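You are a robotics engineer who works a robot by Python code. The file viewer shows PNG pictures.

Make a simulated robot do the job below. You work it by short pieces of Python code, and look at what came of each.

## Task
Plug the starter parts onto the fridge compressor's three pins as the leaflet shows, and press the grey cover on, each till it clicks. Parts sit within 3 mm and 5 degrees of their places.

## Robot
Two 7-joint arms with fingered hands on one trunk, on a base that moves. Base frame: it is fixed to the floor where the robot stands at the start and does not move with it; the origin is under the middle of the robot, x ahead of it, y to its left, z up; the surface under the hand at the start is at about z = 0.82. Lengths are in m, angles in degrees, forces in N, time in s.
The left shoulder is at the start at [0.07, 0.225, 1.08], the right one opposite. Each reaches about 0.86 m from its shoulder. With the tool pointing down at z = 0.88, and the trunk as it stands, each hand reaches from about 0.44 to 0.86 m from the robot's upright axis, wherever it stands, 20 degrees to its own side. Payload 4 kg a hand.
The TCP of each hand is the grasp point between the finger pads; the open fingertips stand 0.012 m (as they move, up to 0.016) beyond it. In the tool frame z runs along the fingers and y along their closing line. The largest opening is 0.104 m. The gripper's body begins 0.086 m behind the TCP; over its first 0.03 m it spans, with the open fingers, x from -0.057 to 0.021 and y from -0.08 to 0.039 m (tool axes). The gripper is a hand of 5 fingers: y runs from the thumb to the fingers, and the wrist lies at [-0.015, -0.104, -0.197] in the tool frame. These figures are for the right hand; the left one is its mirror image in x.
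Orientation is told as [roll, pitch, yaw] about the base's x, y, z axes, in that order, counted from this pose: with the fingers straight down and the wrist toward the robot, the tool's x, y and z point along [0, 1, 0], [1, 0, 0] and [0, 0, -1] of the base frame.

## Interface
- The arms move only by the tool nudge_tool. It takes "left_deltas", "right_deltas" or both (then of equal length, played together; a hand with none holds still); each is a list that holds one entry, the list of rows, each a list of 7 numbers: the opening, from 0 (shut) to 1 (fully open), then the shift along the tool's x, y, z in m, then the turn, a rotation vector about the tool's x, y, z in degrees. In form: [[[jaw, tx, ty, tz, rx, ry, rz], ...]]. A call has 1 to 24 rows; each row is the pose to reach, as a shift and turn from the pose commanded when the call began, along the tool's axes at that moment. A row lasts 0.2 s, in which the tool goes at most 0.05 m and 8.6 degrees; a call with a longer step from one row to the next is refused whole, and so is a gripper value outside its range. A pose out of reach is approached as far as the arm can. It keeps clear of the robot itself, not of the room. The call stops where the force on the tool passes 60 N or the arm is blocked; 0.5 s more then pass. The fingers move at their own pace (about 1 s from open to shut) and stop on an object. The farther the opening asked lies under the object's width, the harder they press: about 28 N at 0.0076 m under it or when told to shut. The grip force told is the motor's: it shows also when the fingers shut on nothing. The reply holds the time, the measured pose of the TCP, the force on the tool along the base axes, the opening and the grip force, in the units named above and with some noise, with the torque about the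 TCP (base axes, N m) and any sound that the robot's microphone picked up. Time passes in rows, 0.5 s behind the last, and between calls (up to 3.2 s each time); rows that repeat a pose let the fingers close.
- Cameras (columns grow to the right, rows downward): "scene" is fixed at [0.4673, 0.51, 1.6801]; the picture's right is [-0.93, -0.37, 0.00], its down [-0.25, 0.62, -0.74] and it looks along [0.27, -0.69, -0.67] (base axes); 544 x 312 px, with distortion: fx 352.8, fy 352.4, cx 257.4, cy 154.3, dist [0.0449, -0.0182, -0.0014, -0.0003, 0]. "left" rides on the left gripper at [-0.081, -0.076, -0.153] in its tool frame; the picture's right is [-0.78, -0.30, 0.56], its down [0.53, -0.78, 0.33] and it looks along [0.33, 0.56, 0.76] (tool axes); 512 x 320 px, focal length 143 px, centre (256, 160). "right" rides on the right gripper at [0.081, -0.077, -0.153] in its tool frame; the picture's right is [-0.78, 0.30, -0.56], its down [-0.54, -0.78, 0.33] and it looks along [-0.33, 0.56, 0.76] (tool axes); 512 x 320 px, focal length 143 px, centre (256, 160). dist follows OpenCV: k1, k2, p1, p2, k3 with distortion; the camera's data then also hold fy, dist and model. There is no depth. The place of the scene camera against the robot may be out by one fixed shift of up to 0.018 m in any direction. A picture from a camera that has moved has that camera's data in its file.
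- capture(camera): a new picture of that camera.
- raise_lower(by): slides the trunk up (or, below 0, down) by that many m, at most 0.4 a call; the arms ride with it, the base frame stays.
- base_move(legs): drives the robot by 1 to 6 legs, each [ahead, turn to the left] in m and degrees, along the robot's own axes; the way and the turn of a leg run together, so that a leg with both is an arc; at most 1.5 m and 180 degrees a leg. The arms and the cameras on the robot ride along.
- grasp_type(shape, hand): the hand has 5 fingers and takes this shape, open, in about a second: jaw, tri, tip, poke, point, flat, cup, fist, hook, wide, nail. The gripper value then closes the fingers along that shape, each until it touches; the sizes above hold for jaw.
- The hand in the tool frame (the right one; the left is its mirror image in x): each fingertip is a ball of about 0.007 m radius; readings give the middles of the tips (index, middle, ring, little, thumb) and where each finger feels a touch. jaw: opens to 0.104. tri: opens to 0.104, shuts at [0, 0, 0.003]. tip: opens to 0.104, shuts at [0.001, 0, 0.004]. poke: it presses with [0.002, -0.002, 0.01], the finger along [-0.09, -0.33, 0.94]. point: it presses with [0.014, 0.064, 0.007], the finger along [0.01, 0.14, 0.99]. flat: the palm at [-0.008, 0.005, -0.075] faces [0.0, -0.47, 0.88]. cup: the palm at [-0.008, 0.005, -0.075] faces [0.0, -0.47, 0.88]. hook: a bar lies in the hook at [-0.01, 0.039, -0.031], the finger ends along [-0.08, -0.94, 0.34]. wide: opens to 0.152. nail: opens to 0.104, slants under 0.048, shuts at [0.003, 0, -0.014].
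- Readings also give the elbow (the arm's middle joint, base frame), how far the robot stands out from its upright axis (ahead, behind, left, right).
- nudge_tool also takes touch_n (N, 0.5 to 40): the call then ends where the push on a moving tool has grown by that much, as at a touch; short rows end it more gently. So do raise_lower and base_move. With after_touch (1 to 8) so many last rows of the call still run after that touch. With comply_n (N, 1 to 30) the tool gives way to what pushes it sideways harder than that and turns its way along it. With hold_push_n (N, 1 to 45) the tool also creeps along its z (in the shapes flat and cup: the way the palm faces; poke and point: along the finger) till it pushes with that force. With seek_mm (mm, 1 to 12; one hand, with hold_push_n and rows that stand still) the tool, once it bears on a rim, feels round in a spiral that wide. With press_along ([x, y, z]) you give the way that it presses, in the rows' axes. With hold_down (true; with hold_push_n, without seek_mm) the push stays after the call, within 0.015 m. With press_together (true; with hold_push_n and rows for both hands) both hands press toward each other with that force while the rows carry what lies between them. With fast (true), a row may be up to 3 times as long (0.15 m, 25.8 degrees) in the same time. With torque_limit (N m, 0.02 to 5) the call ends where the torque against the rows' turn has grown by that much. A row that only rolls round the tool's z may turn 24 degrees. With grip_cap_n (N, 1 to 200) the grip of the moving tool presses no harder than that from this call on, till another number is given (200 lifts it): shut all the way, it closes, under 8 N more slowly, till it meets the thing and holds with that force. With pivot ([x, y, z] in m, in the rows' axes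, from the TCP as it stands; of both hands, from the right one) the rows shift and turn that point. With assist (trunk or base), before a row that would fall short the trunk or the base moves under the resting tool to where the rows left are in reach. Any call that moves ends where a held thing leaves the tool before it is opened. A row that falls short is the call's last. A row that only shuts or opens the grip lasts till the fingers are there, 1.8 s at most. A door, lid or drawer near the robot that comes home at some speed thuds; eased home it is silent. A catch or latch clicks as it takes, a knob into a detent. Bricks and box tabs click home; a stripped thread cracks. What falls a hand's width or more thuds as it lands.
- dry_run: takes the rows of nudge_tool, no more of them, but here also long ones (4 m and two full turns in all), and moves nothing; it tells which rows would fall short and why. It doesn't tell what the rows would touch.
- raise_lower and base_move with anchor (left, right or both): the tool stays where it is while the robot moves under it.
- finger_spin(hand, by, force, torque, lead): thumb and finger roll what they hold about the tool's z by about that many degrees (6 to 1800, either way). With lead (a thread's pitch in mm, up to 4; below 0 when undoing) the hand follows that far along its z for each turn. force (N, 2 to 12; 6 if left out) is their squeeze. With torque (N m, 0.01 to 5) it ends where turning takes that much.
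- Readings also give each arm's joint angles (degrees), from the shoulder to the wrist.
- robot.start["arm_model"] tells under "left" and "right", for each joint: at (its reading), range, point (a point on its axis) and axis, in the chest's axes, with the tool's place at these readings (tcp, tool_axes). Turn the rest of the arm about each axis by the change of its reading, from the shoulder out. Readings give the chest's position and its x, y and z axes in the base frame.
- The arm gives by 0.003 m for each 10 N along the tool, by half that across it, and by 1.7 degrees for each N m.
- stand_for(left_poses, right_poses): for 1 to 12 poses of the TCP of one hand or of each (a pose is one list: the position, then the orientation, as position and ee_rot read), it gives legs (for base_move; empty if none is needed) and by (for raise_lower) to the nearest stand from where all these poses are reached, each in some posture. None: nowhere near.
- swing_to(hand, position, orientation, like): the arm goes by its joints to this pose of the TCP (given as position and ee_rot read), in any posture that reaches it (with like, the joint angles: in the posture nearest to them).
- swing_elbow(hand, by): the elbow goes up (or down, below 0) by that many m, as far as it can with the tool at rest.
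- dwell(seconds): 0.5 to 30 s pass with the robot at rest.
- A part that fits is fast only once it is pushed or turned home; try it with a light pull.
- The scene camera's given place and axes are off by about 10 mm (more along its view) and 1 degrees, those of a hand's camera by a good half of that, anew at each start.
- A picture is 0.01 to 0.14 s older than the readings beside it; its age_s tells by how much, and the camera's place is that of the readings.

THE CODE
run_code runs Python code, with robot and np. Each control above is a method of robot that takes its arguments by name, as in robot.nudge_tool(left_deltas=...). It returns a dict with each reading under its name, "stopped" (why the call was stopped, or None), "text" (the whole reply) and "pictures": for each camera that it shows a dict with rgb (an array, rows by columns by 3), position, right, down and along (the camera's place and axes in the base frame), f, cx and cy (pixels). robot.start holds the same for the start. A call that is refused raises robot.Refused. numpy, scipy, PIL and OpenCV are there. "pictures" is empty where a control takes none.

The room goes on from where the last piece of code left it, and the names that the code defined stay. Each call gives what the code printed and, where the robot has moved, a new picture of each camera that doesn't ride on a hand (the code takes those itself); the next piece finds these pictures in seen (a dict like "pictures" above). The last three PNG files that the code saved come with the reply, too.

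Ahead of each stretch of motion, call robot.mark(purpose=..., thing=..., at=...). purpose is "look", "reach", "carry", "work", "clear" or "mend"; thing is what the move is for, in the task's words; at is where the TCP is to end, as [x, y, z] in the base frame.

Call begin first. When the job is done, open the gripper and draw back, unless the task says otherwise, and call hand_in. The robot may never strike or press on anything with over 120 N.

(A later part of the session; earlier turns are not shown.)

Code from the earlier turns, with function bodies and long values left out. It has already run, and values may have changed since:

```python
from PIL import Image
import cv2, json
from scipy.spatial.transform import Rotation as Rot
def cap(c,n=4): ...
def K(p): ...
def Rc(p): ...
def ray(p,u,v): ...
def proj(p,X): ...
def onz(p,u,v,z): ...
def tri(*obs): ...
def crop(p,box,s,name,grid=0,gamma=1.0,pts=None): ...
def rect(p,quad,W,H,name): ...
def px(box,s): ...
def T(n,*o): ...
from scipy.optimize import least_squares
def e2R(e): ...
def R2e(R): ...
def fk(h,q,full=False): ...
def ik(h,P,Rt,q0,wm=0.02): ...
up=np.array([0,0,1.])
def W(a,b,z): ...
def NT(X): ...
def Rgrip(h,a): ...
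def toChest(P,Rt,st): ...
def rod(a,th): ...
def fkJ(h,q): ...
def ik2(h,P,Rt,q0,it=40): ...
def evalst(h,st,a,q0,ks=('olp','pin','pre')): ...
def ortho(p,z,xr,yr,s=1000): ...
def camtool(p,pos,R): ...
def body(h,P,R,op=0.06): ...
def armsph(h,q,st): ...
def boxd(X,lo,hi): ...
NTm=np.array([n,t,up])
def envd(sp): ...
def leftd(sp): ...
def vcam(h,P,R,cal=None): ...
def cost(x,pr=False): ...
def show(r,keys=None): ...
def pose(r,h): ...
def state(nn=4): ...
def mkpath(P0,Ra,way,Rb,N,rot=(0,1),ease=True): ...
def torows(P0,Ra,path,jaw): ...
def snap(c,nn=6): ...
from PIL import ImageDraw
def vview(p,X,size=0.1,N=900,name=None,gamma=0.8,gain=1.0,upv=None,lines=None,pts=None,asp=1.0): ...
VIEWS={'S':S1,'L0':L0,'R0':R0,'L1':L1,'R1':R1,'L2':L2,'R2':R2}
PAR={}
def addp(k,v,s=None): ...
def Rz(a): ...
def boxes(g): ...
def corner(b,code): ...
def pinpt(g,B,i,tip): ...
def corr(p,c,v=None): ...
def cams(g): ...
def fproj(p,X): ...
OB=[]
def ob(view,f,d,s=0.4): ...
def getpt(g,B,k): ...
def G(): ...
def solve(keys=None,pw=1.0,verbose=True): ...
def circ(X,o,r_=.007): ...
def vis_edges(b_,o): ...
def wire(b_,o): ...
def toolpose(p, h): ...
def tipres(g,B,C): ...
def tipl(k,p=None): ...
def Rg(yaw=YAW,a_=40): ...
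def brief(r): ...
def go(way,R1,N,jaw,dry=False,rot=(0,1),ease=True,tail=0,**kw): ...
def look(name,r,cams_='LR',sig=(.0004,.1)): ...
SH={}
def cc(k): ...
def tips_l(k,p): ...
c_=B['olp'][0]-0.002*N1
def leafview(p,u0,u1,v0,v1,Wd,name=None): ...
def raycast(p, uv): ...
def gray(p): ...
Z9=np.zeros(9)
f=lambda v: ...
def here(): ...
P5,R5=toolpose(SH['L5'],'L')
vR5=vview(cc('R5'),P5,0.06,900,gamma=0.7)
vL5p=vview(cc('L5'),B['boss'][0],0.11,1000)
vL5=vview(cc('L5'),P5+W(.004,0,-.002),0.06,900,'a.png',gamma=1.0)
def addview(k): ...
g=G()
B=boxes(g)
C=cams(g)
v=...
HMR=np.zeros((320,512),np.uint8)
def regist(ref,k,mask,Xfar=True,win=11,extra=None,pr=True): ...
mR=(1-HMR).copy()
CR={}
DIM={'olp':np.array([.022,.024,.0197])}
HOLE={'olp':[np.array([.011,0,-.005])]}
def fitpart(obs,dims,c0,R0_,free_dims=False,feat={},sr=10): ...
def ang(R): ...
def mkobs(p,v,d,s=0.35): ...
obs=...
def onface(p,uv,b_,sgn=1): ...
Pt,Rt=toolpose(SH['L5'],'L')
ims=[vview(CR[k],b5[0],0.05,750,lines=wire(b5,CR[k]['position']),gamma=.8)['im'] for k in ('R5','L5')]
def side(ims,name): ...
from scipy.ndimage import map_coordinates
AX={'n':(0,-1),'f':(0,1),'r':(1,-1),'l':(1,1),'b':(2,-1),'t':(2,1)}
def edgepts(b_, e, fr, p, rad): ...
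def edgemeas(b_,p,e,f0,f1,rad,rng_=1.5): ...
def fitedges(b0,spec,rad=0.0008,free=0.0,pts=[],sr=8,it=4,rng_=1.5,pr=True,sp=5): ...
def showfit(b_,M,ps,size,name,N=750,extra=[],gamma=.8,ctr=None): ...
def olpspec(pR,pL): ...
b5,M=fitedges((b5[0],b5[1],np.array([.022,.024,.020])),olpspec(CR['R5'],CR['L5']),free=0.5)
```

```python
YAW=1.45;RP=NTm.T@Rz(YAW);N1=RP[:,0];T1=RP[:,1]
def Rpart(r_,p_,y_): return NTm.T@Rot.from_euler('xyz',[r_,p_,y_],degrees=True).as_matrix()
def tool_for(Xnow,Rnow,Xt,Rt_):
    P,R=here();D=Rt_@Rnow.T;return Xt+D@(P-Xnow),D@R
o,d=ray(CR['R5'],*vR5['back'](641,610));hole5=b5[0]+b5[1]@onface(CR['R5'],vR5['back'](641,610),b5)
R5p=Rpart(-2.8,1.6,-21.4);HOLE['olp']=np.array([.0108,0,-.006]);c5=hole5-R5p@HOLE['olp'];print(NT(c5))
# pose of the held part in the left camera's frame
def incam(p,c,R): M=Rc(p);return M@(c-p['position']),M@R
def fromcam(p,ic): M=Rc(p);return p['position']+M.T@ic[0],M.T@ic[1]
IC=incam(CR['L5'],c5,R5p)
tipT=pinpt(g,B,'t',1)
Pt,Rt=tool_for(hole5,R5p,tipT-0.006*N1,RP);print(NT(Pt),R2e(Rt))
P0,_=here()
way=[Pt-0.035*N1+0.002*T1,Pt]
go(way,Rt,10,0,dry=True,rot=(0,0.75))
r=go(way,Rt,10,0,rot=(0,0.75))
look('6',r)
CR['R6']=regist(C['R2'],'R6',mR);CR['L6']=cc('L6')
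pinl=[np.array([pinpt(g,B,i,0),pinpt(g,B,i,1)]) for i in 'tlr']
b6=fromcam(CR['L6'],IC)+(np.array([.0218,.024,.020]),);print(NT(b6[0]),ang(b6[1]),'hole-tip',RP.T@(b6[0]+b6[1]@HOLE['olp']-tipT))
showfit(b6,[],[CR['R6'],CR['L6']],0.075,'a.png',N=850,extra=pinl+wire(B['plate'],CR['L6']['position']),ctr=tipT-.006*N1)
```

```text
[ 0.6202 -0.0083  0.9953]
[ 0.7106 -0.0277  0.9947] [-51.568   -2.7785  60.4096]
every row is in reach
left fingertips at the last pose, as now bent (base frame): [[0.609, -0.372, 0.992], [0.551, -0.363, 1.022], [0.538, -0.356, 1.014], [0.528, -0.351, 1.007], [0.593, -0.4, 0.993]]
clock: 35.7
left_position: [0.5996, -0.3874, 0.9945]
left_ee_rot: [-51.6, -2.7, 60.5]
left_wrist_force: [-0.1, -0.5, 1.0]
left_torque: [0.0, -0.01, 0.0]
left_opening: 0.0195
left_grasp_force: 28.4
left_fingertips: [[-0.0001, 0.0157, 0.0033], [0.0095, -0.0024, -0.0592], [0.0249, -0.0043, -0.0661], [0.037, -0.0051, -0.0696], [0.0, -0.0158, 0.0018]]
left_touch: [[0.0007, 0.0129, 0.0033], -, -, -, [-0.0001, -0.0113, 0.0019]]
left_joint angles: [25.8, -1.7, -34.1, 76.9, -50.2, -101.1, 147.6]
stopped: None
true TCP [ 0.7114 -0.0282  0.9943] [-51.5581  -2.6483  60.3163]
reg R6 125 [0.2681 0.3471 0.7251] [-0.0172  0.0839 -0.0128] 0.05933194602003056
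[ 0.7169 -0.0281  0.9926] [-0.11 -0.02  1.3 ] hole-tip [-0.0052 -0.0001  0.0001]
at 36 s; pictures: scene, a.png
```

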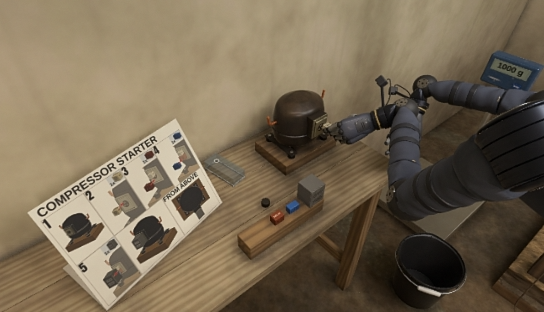

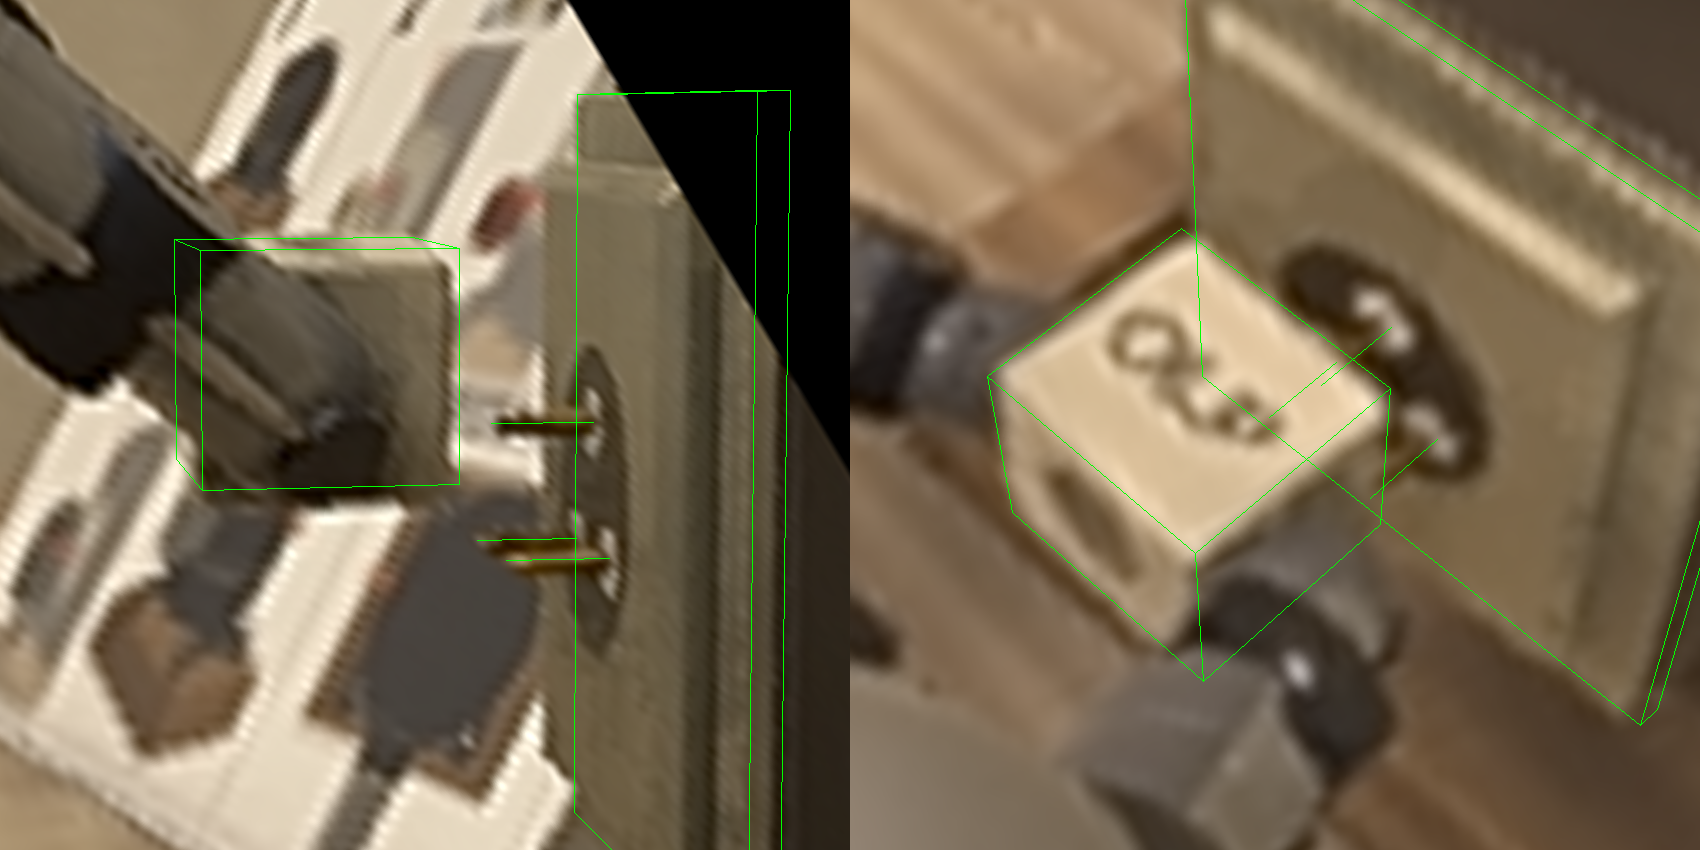

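```python
from scipy.ndimage import spline_filter
def curvemeas(p,curves,rng_=1.5):
    # curves: list of (K x 3) short runs of 3D points
    if 'spl' not in p: p['spl']=[spline_filter(p['rgb'][...,ch].astype(float)) for ch in range(3)]
    out=[];ss=np.arange(-rng_-0.5,rng_+0.51,0.1)
    for X in curves:
        q=fproj(p,X);tg=q[-1]-q[0];tg/=np.linalg.norm(tg);nr=np.array([-tg[1],tg[0]]);Q=q[:,None]+ss[None,:,None]*nr
        if q.min()<3 or q[:,0].max()>508 or q[:,1].max()>316: continue
        pr_=np.stack([map_coordinates(p['spl'][ch],[Q[...,1],Q[...,0]],order=3,prefilter=False).mean(0) for ch in range(3)],1)
        gm=np.linalg.norm(pr_[10:]-pr_[:-10],axis=1);s2=ss[5:-5];w=gm*np.exp(-0.5*(s2/rng_)**2)
        pk=[k for k in range(1,len(gm)-1) if gm[k]>=gm[k-1] and gm[k]>=gm[k+1]]
        if not pk: continue
        k=max(pk,key=lambda k:w[k])
        if gm[k]<6: continue
        m=len(X)//2;out.append((X[m],q[m]+s2[k]*nr,nr,0.12+1.5/gm[k]))
    return out
DC=B['boss'][0]+RP@np.array([-B['boss'][2][0]/2,0,g['pins'][2]]);DR=0.0138
def arc(a0,a1,m,r_=None):
    r_=r_ or DR;e=np.radians(np.linspace(a0,a1,m+1));return [np.array([DC+r_*(np.cos(a_)*T1+np.sin(a_)*up) for a_ in np.linspace(e[i],e[i+1],5)]) for i in range(m)]
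def seg(b_,p_,q_,f0,f1,m):
    A,B_=corner(b_,p_),corner(b_,q_);e=np.linspace(f0,f1,m+1);return [np.array([A+(B_-A)*f for f in np.linspace(e[i],e[i+1],7)]) for i in range(m)]
def fitcam(p,curves,it=3,pr=True,sp=.0013,prior=None):
    v=np.zeros(6);v0=np.zeros(3) if prior is None else prior;v[:3]=v0
    for i in range(it):
        pp=corr(p,Z9,v);M=curvemeas(pp,curves,1.5 if i==0 else 1.0);X=np.array([m[0] for m in M]);uv=np.array([m[1] for m in M]);nr=np.array([m[2] for m in M]);sg=np.array([m[3] for m in M])
        def f(v):
            o=((fproj(corr(p,Z9,v),X)-uv)*nr).sum(1)/sg;return np.r_[o/(1+(o/1.5)**2)**0.3,(v[:3]-v0)/sp,v[3:]/0.08]
        s=least_squares(f,v,x_scale=[.001]*3+[.1]*3);v=s.x
    if pr: print('cam',NT(v[:3])*1000,v[3:],len(M),np.sqrt(np.mean(s.fun[:-6]**2)).round(2))
    return corr(p,Z9,v),M
def platecurves(): 
    b_=B['plate'];return seg(b_,'tfl','tfr',.05,.95,8)+seg(b_,'bfr','tfr',.05,.95,8)
# check the disc and plate model in L5 and R2 first
for k,p in (('L5',C['L5']),('R2',C['R2'])):
    M=curvemeas(p,arc(0,360,18));o=[]
    for X,uv,nr,s in M:
        oo,d=ray(p,*uv);Y=oo+d*((DC-oo)@N1)/(d@N1);o.append((RP.T@(Y-DC))[1:])
    o=np.array(o);s=least_squares(lambda x:(np.linalg.norm(o-x[:2],axis=1)-x[2])*1e3,[0,0,.014],loss='cauchy',f_scale=.3);print(k,s.x*1000)
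cv_=arc(0,200,10)+platecurves()+seg(B['plate'],'bnl','tnl',.5,.95,4)+seg(B['plate'],'bnr','bnl',.03,.3,3)+seg(B['board'],'bnr','bnl',.03,.35,6)
CR['L6'],Mc=fitcam(cc('L6'),cv_,prior=W(-.0005,0,-.0011),sp=.0008)
b6=fromcam(CR['L6'],IC)+(np.array([.0218,.024,.020]),)
spec=[(CR['R6'],[('tr',.4,.9),'fr',('br',.1,.7)]),(CR['L6'],['tn','tf','tl','tr',('bn',.2,.9)])]
b6,M=fitedges(b6,spec,sr=2,sp=1);print('hole-tip',RP.T@(b6[0]+b6[1]@HOLE['olp']-tipT))
showfit(b6,M+[(CR['L6'],0,0,m[1]) for m in Mc],[CR['R6'],CR['L6']],0.075,'a.png',N=850,extra=pinl+arc(0,360,18),ctr=tipT-.006*N1)
```

```text
L5 [ 0.0623  0.5396 13.8524]
R2 [-0.3003  0.3848 13.7697]
cam [ 0.3764  0.0072 -0.0454] [ 0.1032  0.0995 -0.1027] 39 1.3
centre [ 0.7169 -0.028   0.9927] r,p,y [ 4.24  0.26 -1.53] dims [0.0218 0.024  0.02  ] sd [0.08 0.08 0.12 0.47 0.43 0.4 ] n 37 rms 1.24
hole-tip [-0.0053 -0.0001  0.0001]
at 36 s; pictures: a.png
```

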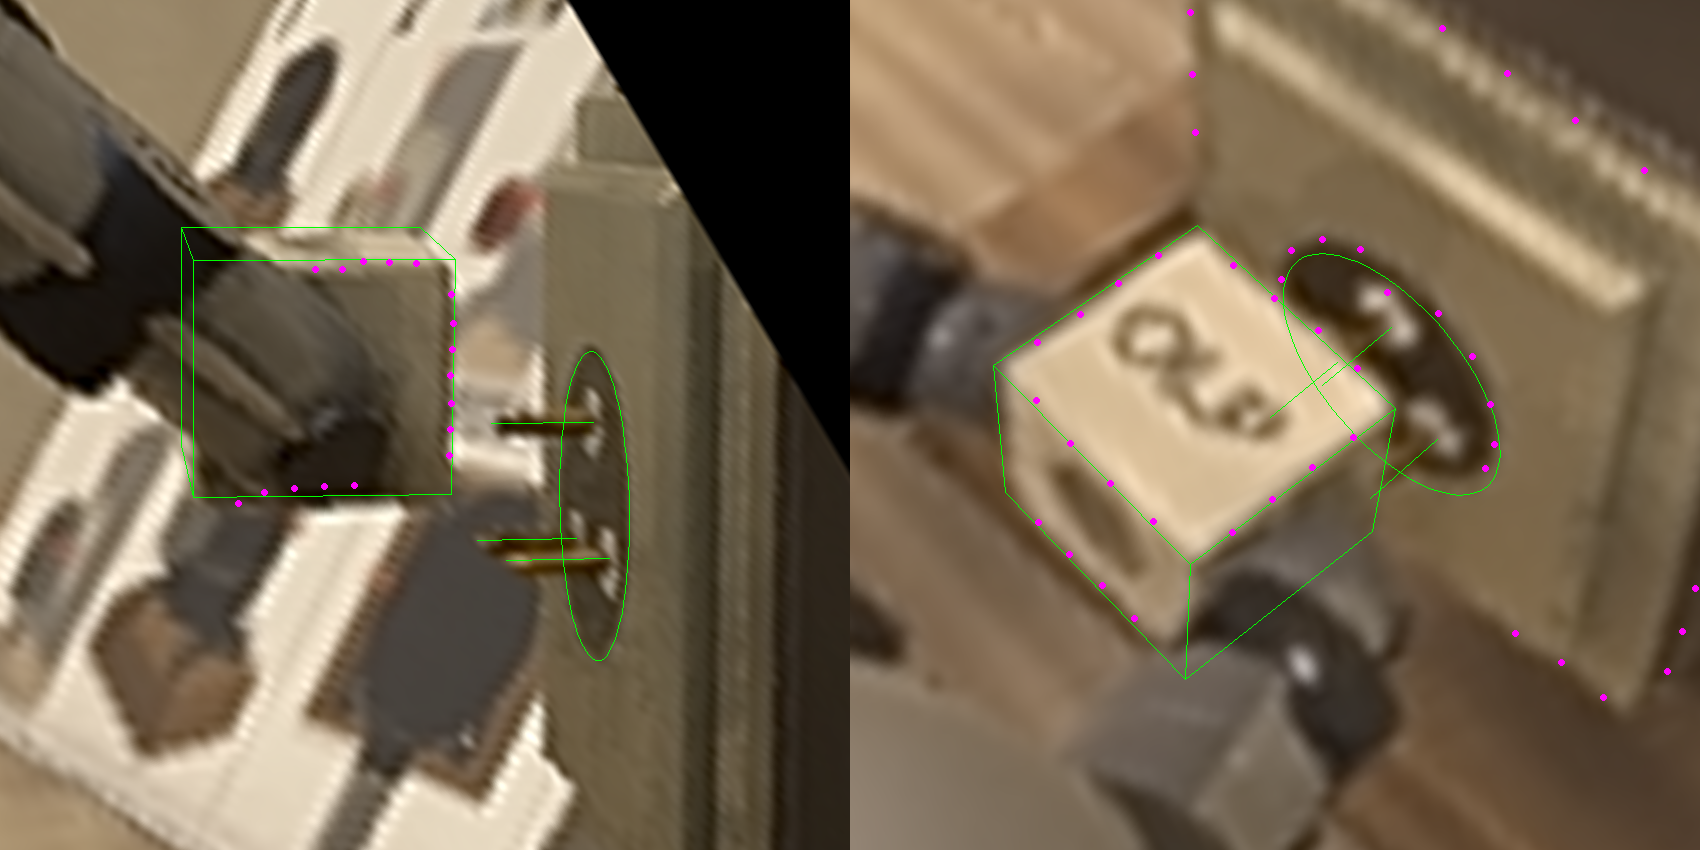

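```python
side([crop(SH[k],(238,168,278,212),14,None,grid=5) for k in ('L4','L5','L6')],'a.png')
DC=DC+np.array([0,0,.00045])
p=cc('L6')
def planeview(p,O,e1,e2,w,h,s=14000,gamma=.8):
    U,V=np.meshgrid((np.arange(int(w*s))/s-w/2),(h/2-np.arange(int(h*s))/s));X=O+U[...,None]*e1+V[...,None]*e2
    uv=fproj(p,X.reshape(-1,3)).reshape(U.shape+(2,)).astype(np.float32)
    im=Image.fromarray(np.clip(cv2.remap((255*np.clip(p['rgb']/255,0,1)**gamma).astype(np.float32),uv[...,0],uv[...,1],cv2.INTER_CUBIC),0,255).astype(np.uint8));d=ImageDraw.Draw(im)
    for i in range(-8,9):
        for j in range(-8,9):
            x=(w/2+i*.005)*s;y=(h/2+j*.005)*s;r_=3 if i==0 or j==0 else 1;d.ellipse([x-r_,y-r_,x+r_,y+r_],fill=(0,255,255))
    return im
p=corr(cc('L6'),Z9,np.r_[W(-.0006,0,-.0011),0,0,0])
cpart=tipT-(0.0058+.0109)*N1+np.array([0,0,.006-.0011])
side([planeview(p,DC,-T1,up,.055,.055),planeview(p,cpart+np.array([0,0,.010]),-T1,N1,.055,.055)],'b.png')
side([planeview(CR['R6'],tipT,N1,up,.06,.05),planeview(CR['R6'],tipT-.012*T1,N1,up,.06,.05)],'c.png')
```

```text
at 36 s; pictures: a.png, b.png, c.png
```

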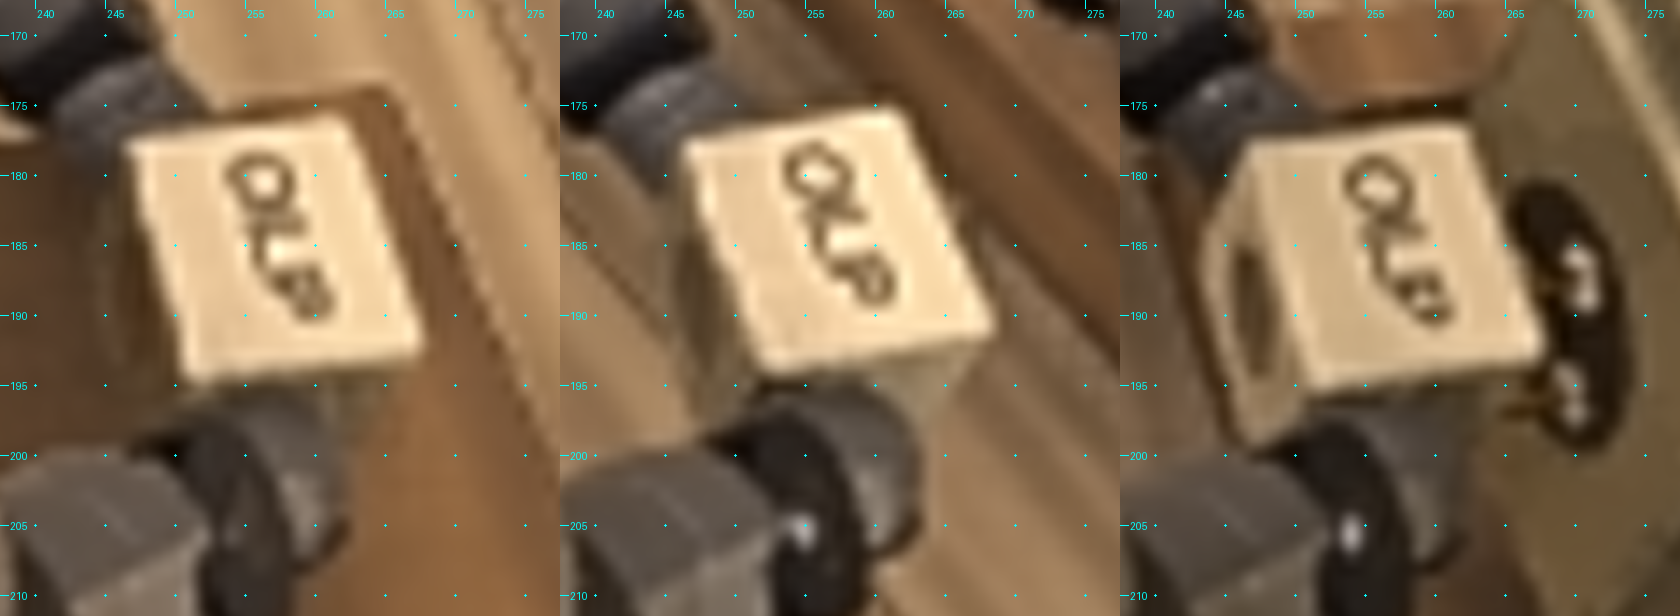

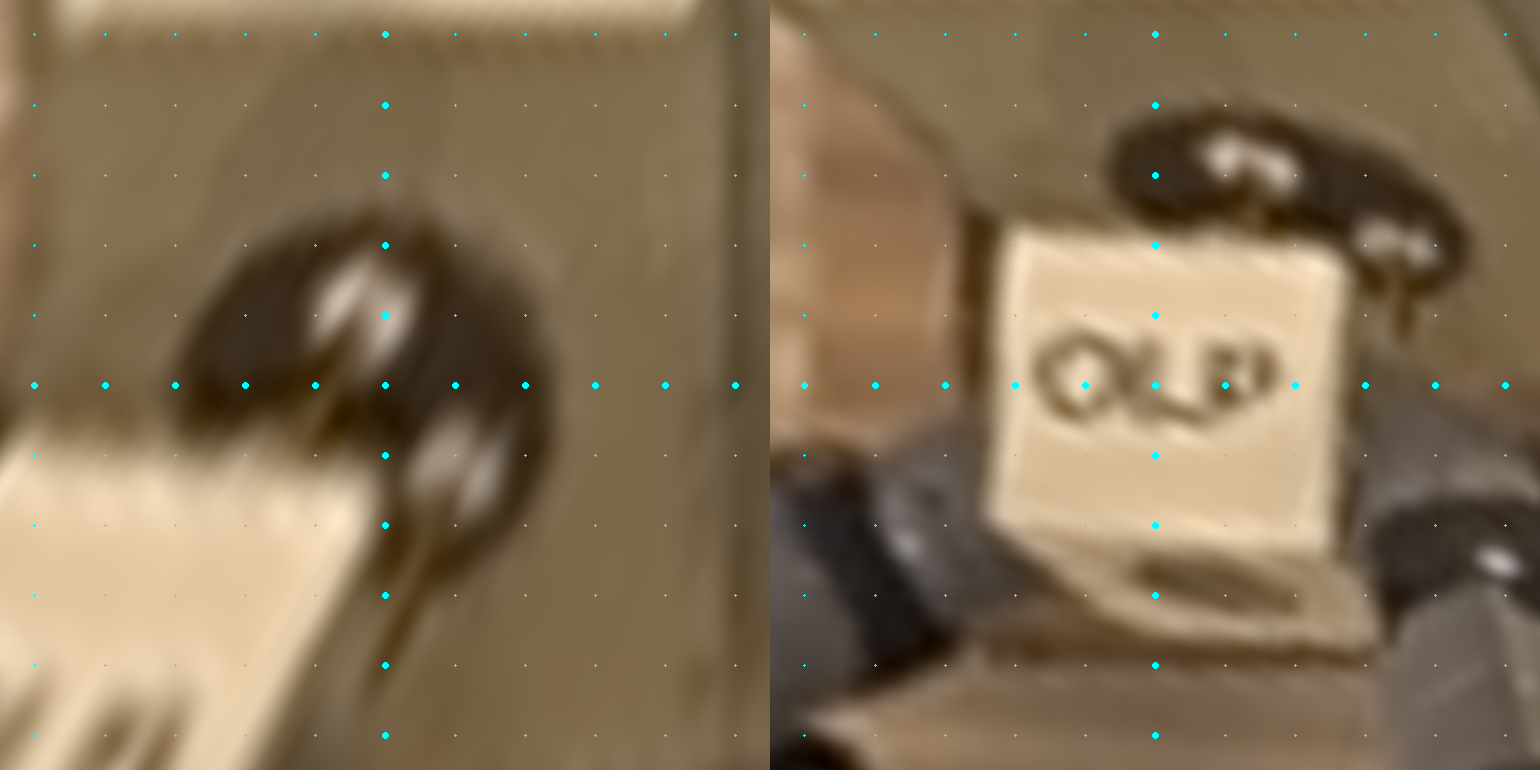

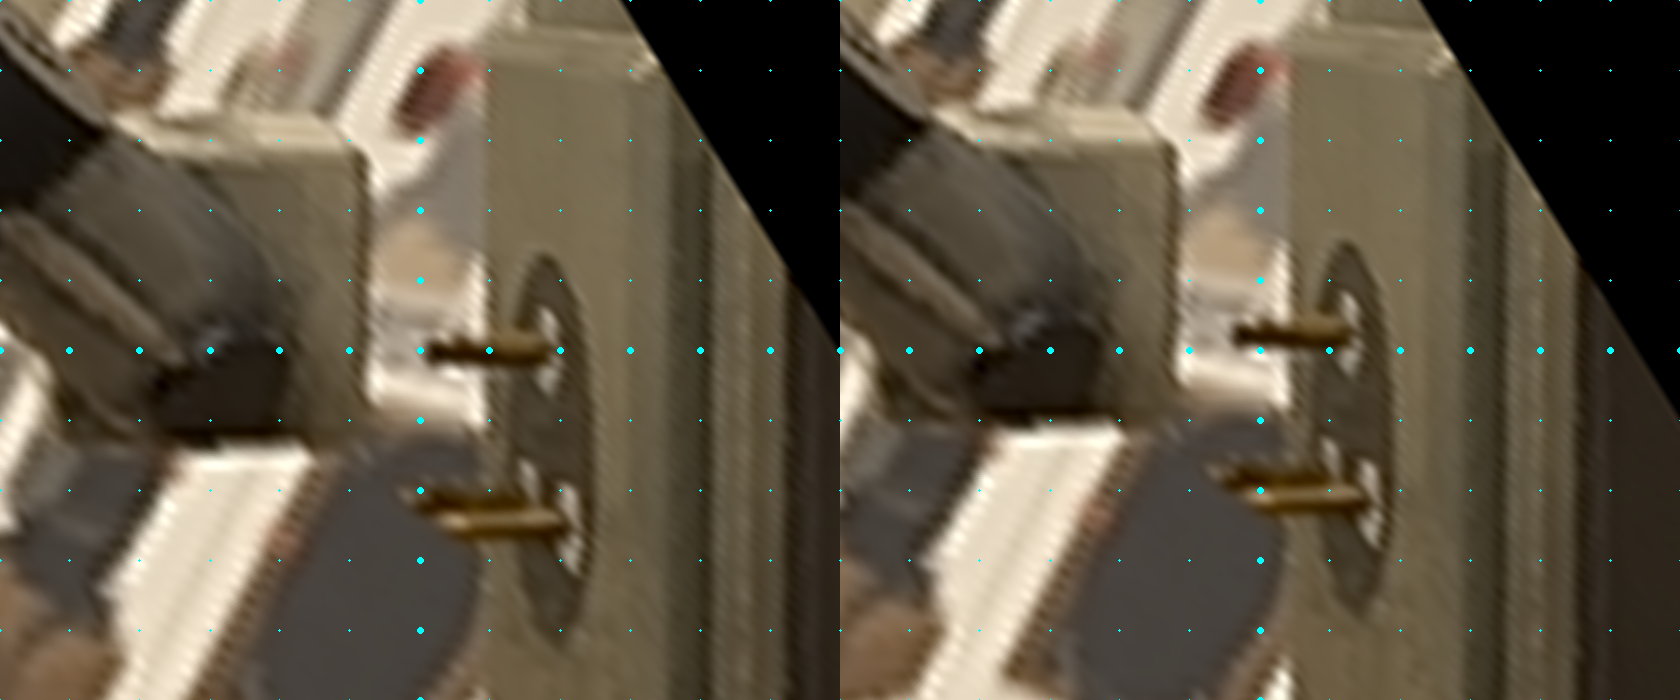

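```python
R6p=Rpart(3.0,0.5,YAW-2.6);hole6=tipT-0.0058*N1-0.0011*T1-0.0001*up
Pt,Rt=tool_for(hole6,R6p,tipT-0.002*N1,RP);print(NT(Pt),R2e(Rt))
r=go([Pt],Rt,3,0)
look('7',r)
def inspect(k,gap,dz=0.006,half=(.0109,.012,.010),anchor=None,name='b.png',cams_=None):
    anchor=tipT if anchor is None else anchor
    CR['R'+k]=regist(C['R2'],'R'+k,mR);p=cams_ or cc('L'+k);CR['L'+k]=p
    cp=anchor-(gap+half[0])*N1+up*dz
    A=np.hstack([np.array(planeview(p,DC,-T1,up,.055,.05)),np.array(planeview(p,cp+up*half[2],-T1,N1,.055,.05))])
    Bm=np.hstack([np.array(planeview(CR['R'+k],anchor,N1,up,.055,.05)),np.array(planeview(CR['R'+k],anchor-half[1]*T1,N1,up,.055,.05))])
    Image.fromarray(np.vstack([A,Bm])).save(name)
inspect('7',.002)
side([crop(SH[k],(238,168,278,212),14,None,grid=5) for k in ('L5','L6','L7')],'a.png')
```

```text
[ 0.7151 -0.0273  0.9943] [-51.9542   0.3671  62.9372]
clock: 36.6
left_position: [0.6019, -0.3866, 0.9929]
left_ee_rot: [-52.0, 0.6, 62.9]
left_wrist_force: [0.4, 0.6, -0.9]
left_torque: [0.02, -0.01, 0.03]
left_opening: 0.0195
left_grasp_force: 28.1
left_fingertips: [[-0.0001, 0.0157, 0.0033], [0.0095, -0.0024, -0.0592], [0.0249, -0.0043, -0.0661], [0.037, -0.0051, -0.0696], [0.0, -0.0158, 0.0018]]
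left_touch: [[0.0006, 0.0138, 0.0033], -, -, -, [-0.0002, -0.011, 0.0013]]
left_joint angles: [26.6, -1.8, -33.4, 76.6, -48.3, -101.8, 150.7]
stopped: None
true TCP [ 0.7148 -0.029   0.9943] [-52.0574   0.5277  62.7494]
reg R7 130 [0.4404 1.0079 0.6496] [-0.0445  0.056  -0.0201] 0.05008315344979053
at 37 s; pictures: scene, b.png, a.png
```

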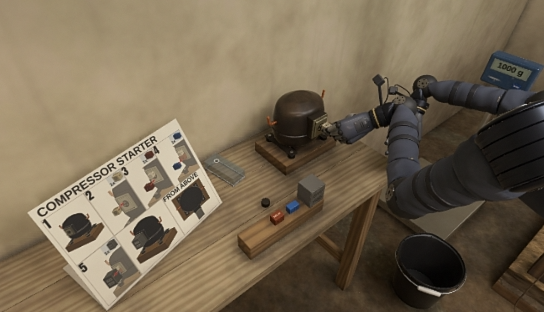

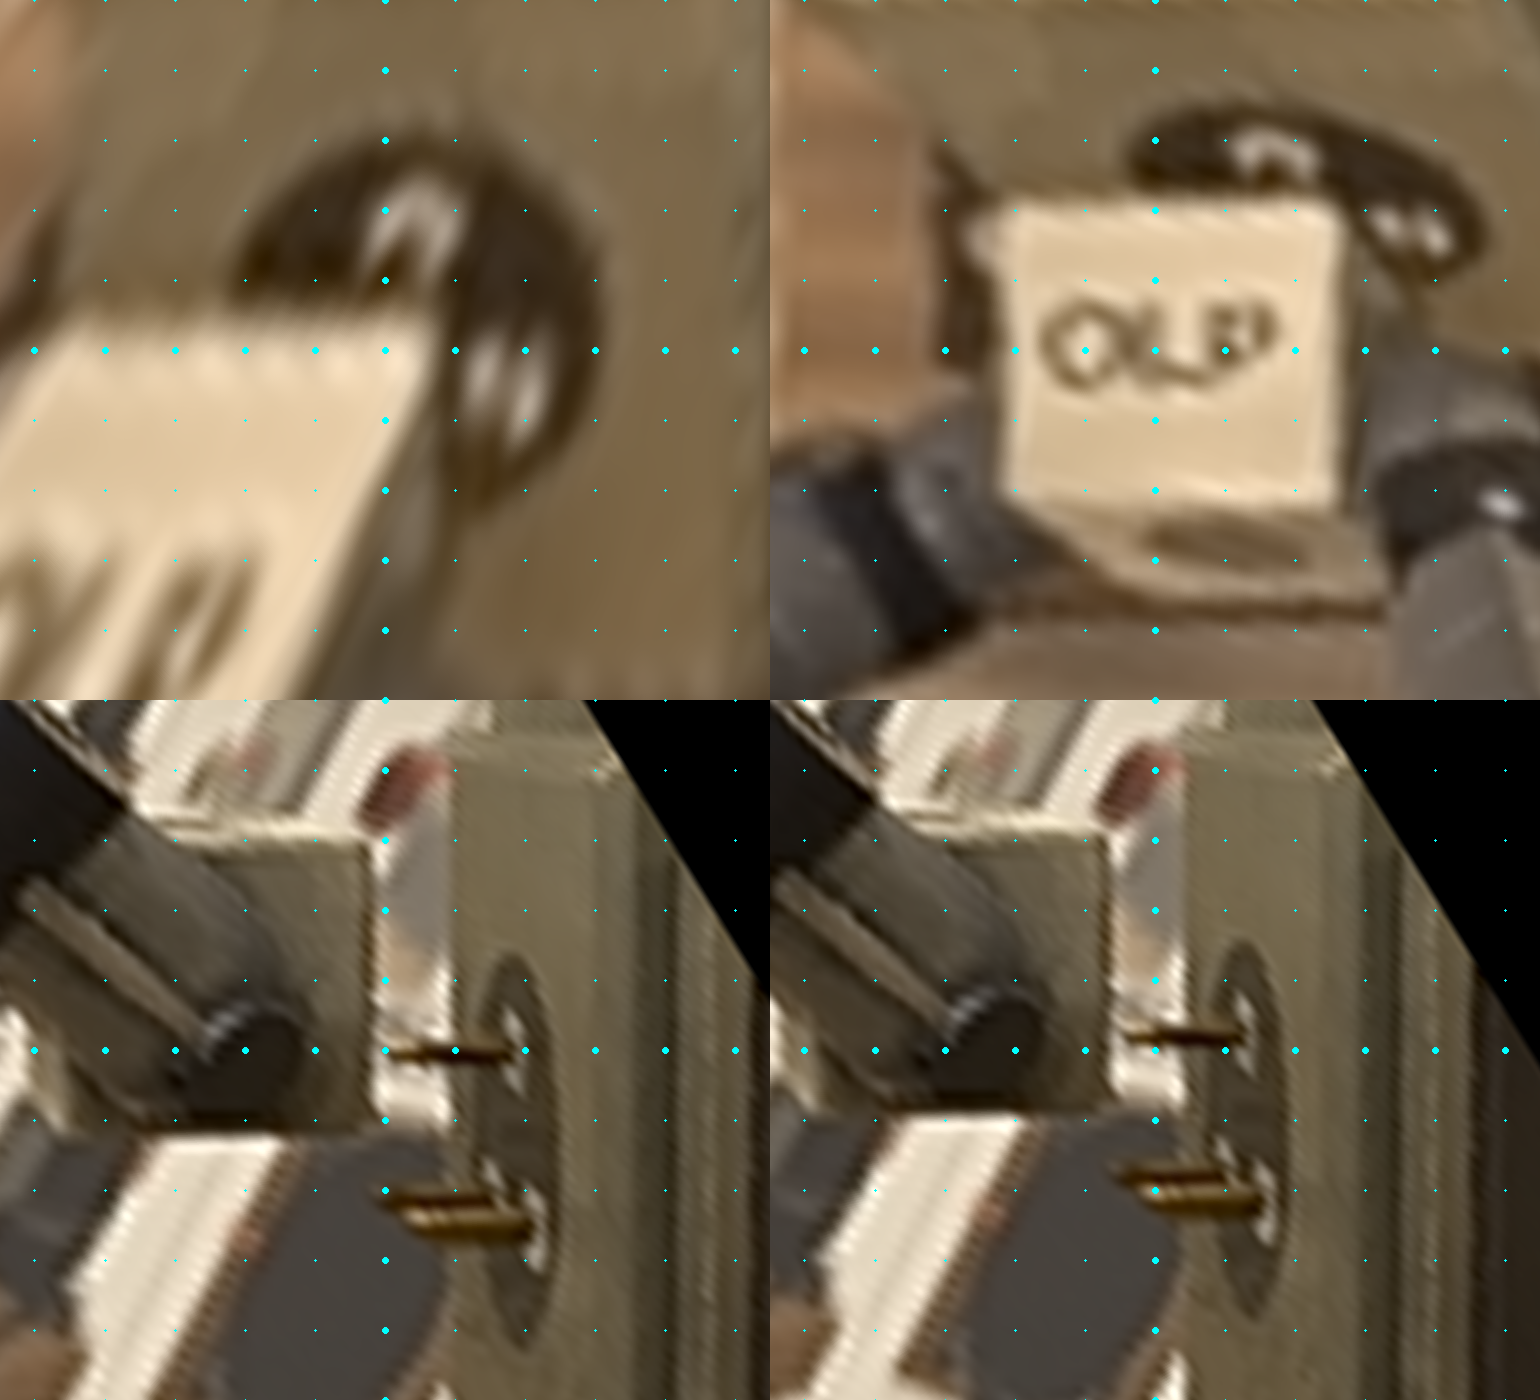

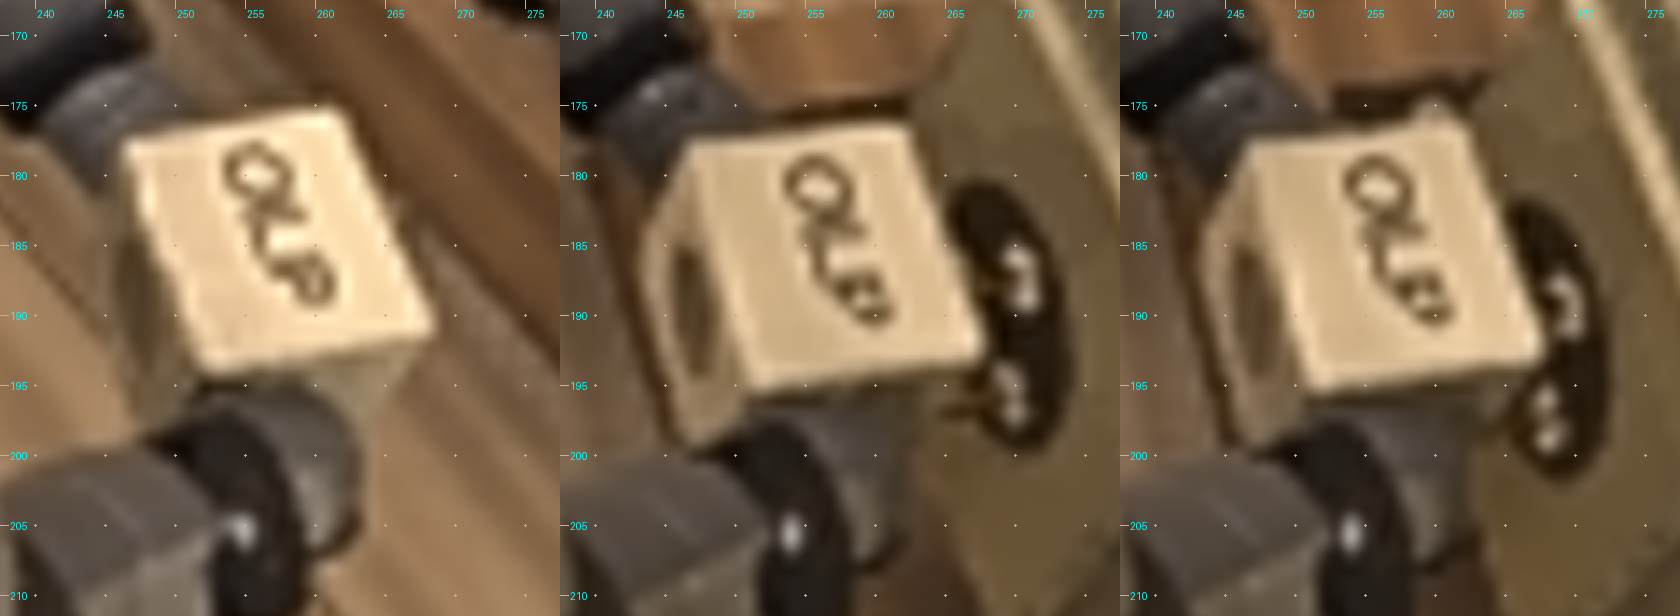

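```python
robot.mark(purpose='work',thing='cream overload protector (OLP) onto the top pin',at=list(here()[0]+0.0126*N1))
P0,Ra=here();r7=r
r=go([P0+0.0135*N1],Ra,10,0,ease=False,touch_n=5)
print('moved',RP.T@(np.array(r['left_position'])-r7['left_position']),'F',RP.T@np.array(r['left_wrist_force']))
look('8',r);inspect('8',-.005)
```

```text
clock: 38.9
left_position: [0.6121, -0.3923, 0.9931]
left_ee_rot: [-52.0, 0.6, 62.9]
left_wrist_force: [-2.9, 1.4, -0.3]
left_torque: [0.0, 0.03, -0.01]
left_opening: 0.0194
left_grasp_force: 28.0
left_fingertips: [[-0.0001, 0.0157, 0.0033], [0.0095, -0.0024, -0.0592], [0.0249, -0.0043, -0.0661], [0.037, -0.0051, -0.0696], [0.0, -0.0158, 0.0018]]
left_touch: [[-0.0006, 0.0131, 0.0031], -, -, -, [0.0004, -0.0114, 0.002]]
left_joint angles: [28.1, -2.0, -32.6, 73.9, -47.8, -100.3, 150.9]
heard: snap
stopped: None
moved [ 0.0117 -0.      0.0002] F [-3.215  -0.1843 -0.3   ]
true TCP [ 0.7264 -0.0275  0.9948] [-51.9994   0.5608  62.8091]
reg R8 118 [-0.4562 -0.0693 -0.0014] [ 0.0444 -0.1023 -0.041 ] 0.06919994153639664
at 39 s; pictures: scene, b.png
```

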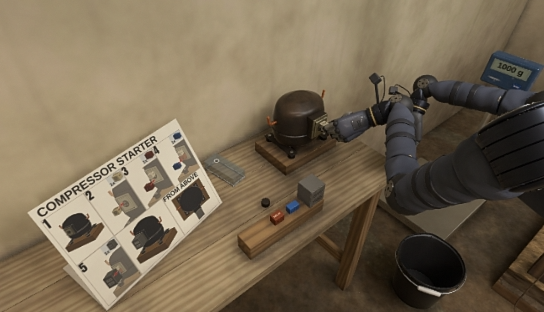

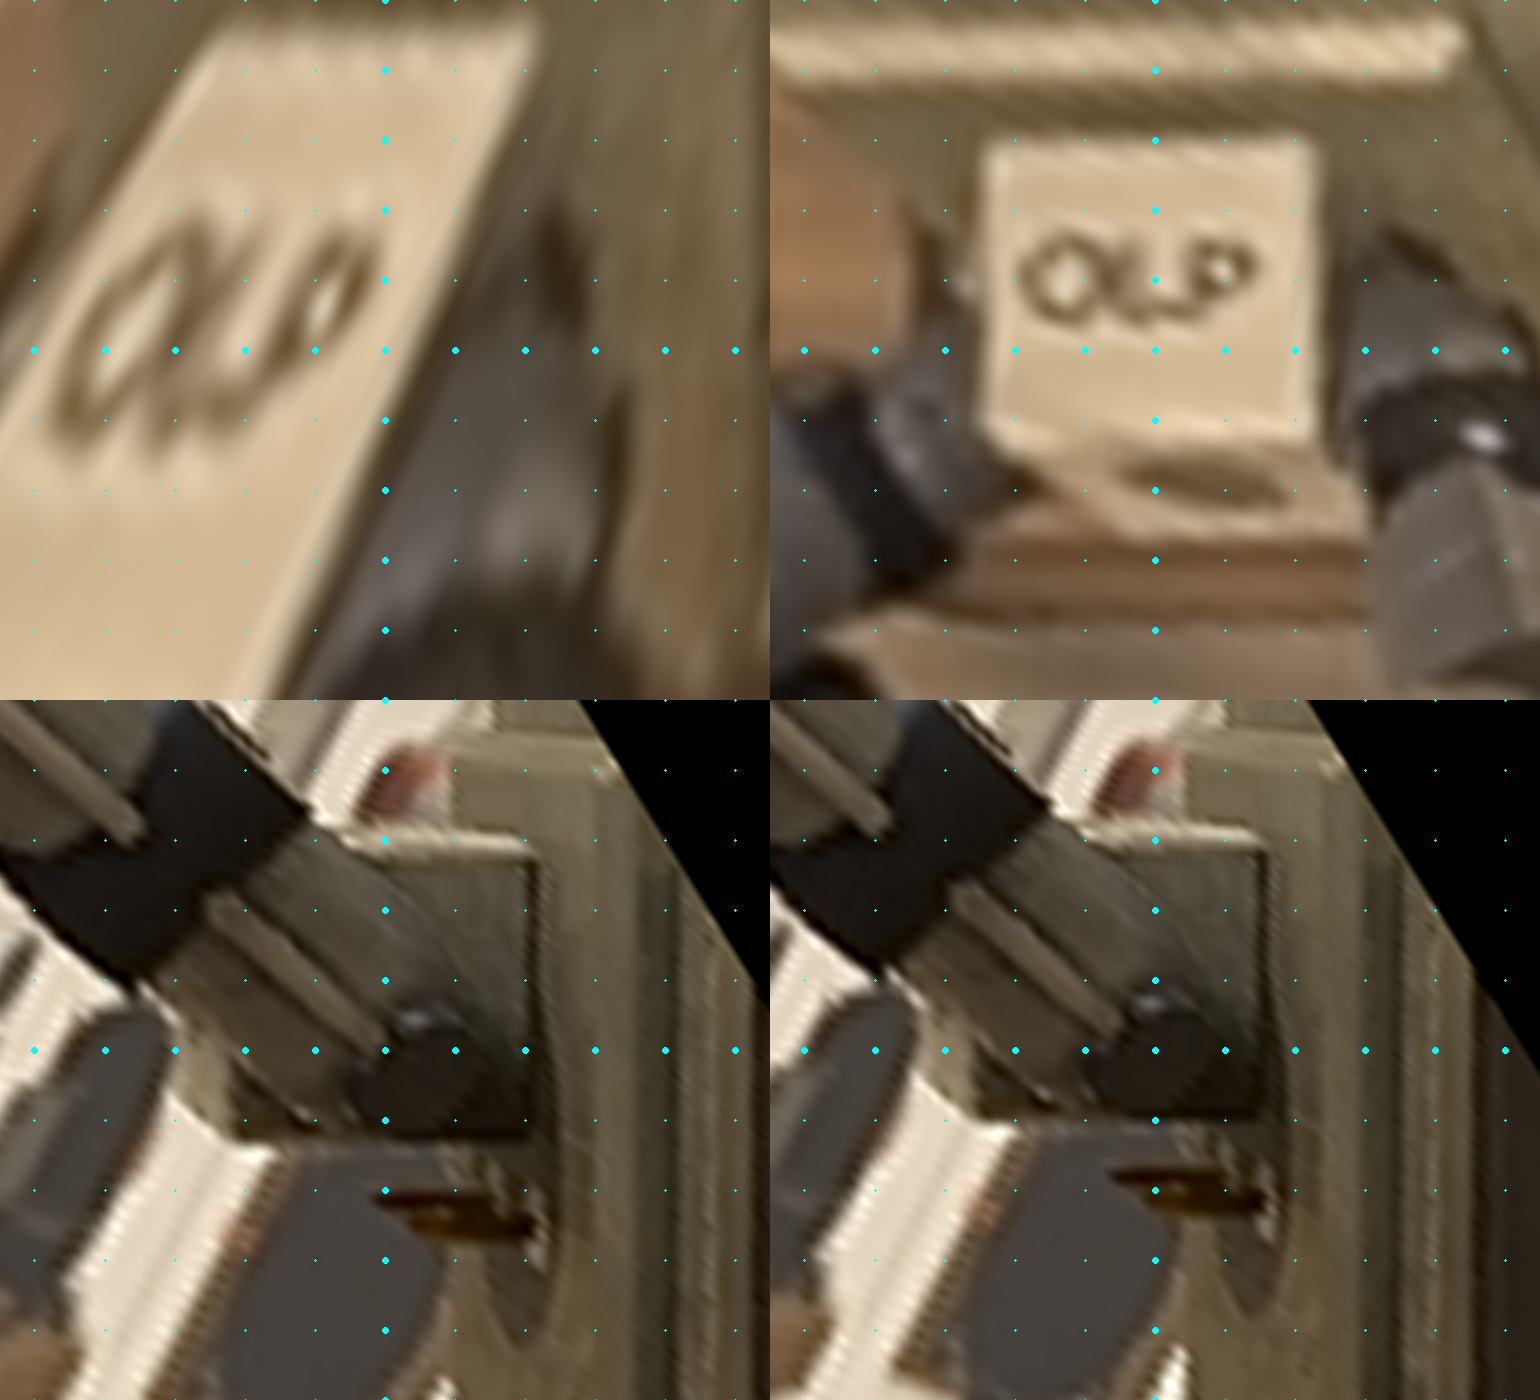

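```python
def rel(ds,jaw,**kw):
    # rows as shifts in the plate's axes (n,t,z) from the commanded pose
    P0,Ra=here();rows=torows(P0,Ra,[(P0+RP@np.array(d,float),Ra) for d in ds],jaw)
    r=robot.nudge_tool(left_deltas=rows,**kw)
    F=np.array(r.get('left_mean force',r['left_wrist_force']))
    print('pos',RP.T@np.array(r['left_position']),'F',(RP.T@F).round(1),'T',(RP.T@np.array(r['left_torque'])).round(2),'open',r['left_opening'],r['left_grasp_force'],'heard',r.get('heard'),'stopped',r['stopped'])
    return r
print(RP.T@np.array(r['left_position']))
r=rel([(.0015,0,0),(.003,0,0),(.003,0,0),(.003,0,0)],0)
r=rel([(-.002,0,0),(-.004,0,0),(-.0058,0,0),(-.0058,0,0),(-.0058,0,0)],0)
look('9',r);inspect('9',-.008)
```

```text
[ 0.7256 -0.0457  0.9931]
pos [ 0.7269 -0.0464  0.9945] F [-8.1 -0.   0.2] T [-0.01  0.03  0.02] open 0.0195 27.8 heard None stopped None
pos [ 0.7258 -0.0459  0.9944] F [ 0.6 -1.4  0.3] T [-0.01 -0.   -0.08] open 0.0195 27.7 heard None stopped None
true TCP [ 0.7255 -0.0282  0.9939] [-52.0963   0.3903  62.6984]
reg R9 112 [ 0.017   0.1212 -0.0034] [-0.0324  0.0148 -0.0901] 0.05763705984085732
at 41 s; pictures: scene, b.png
```

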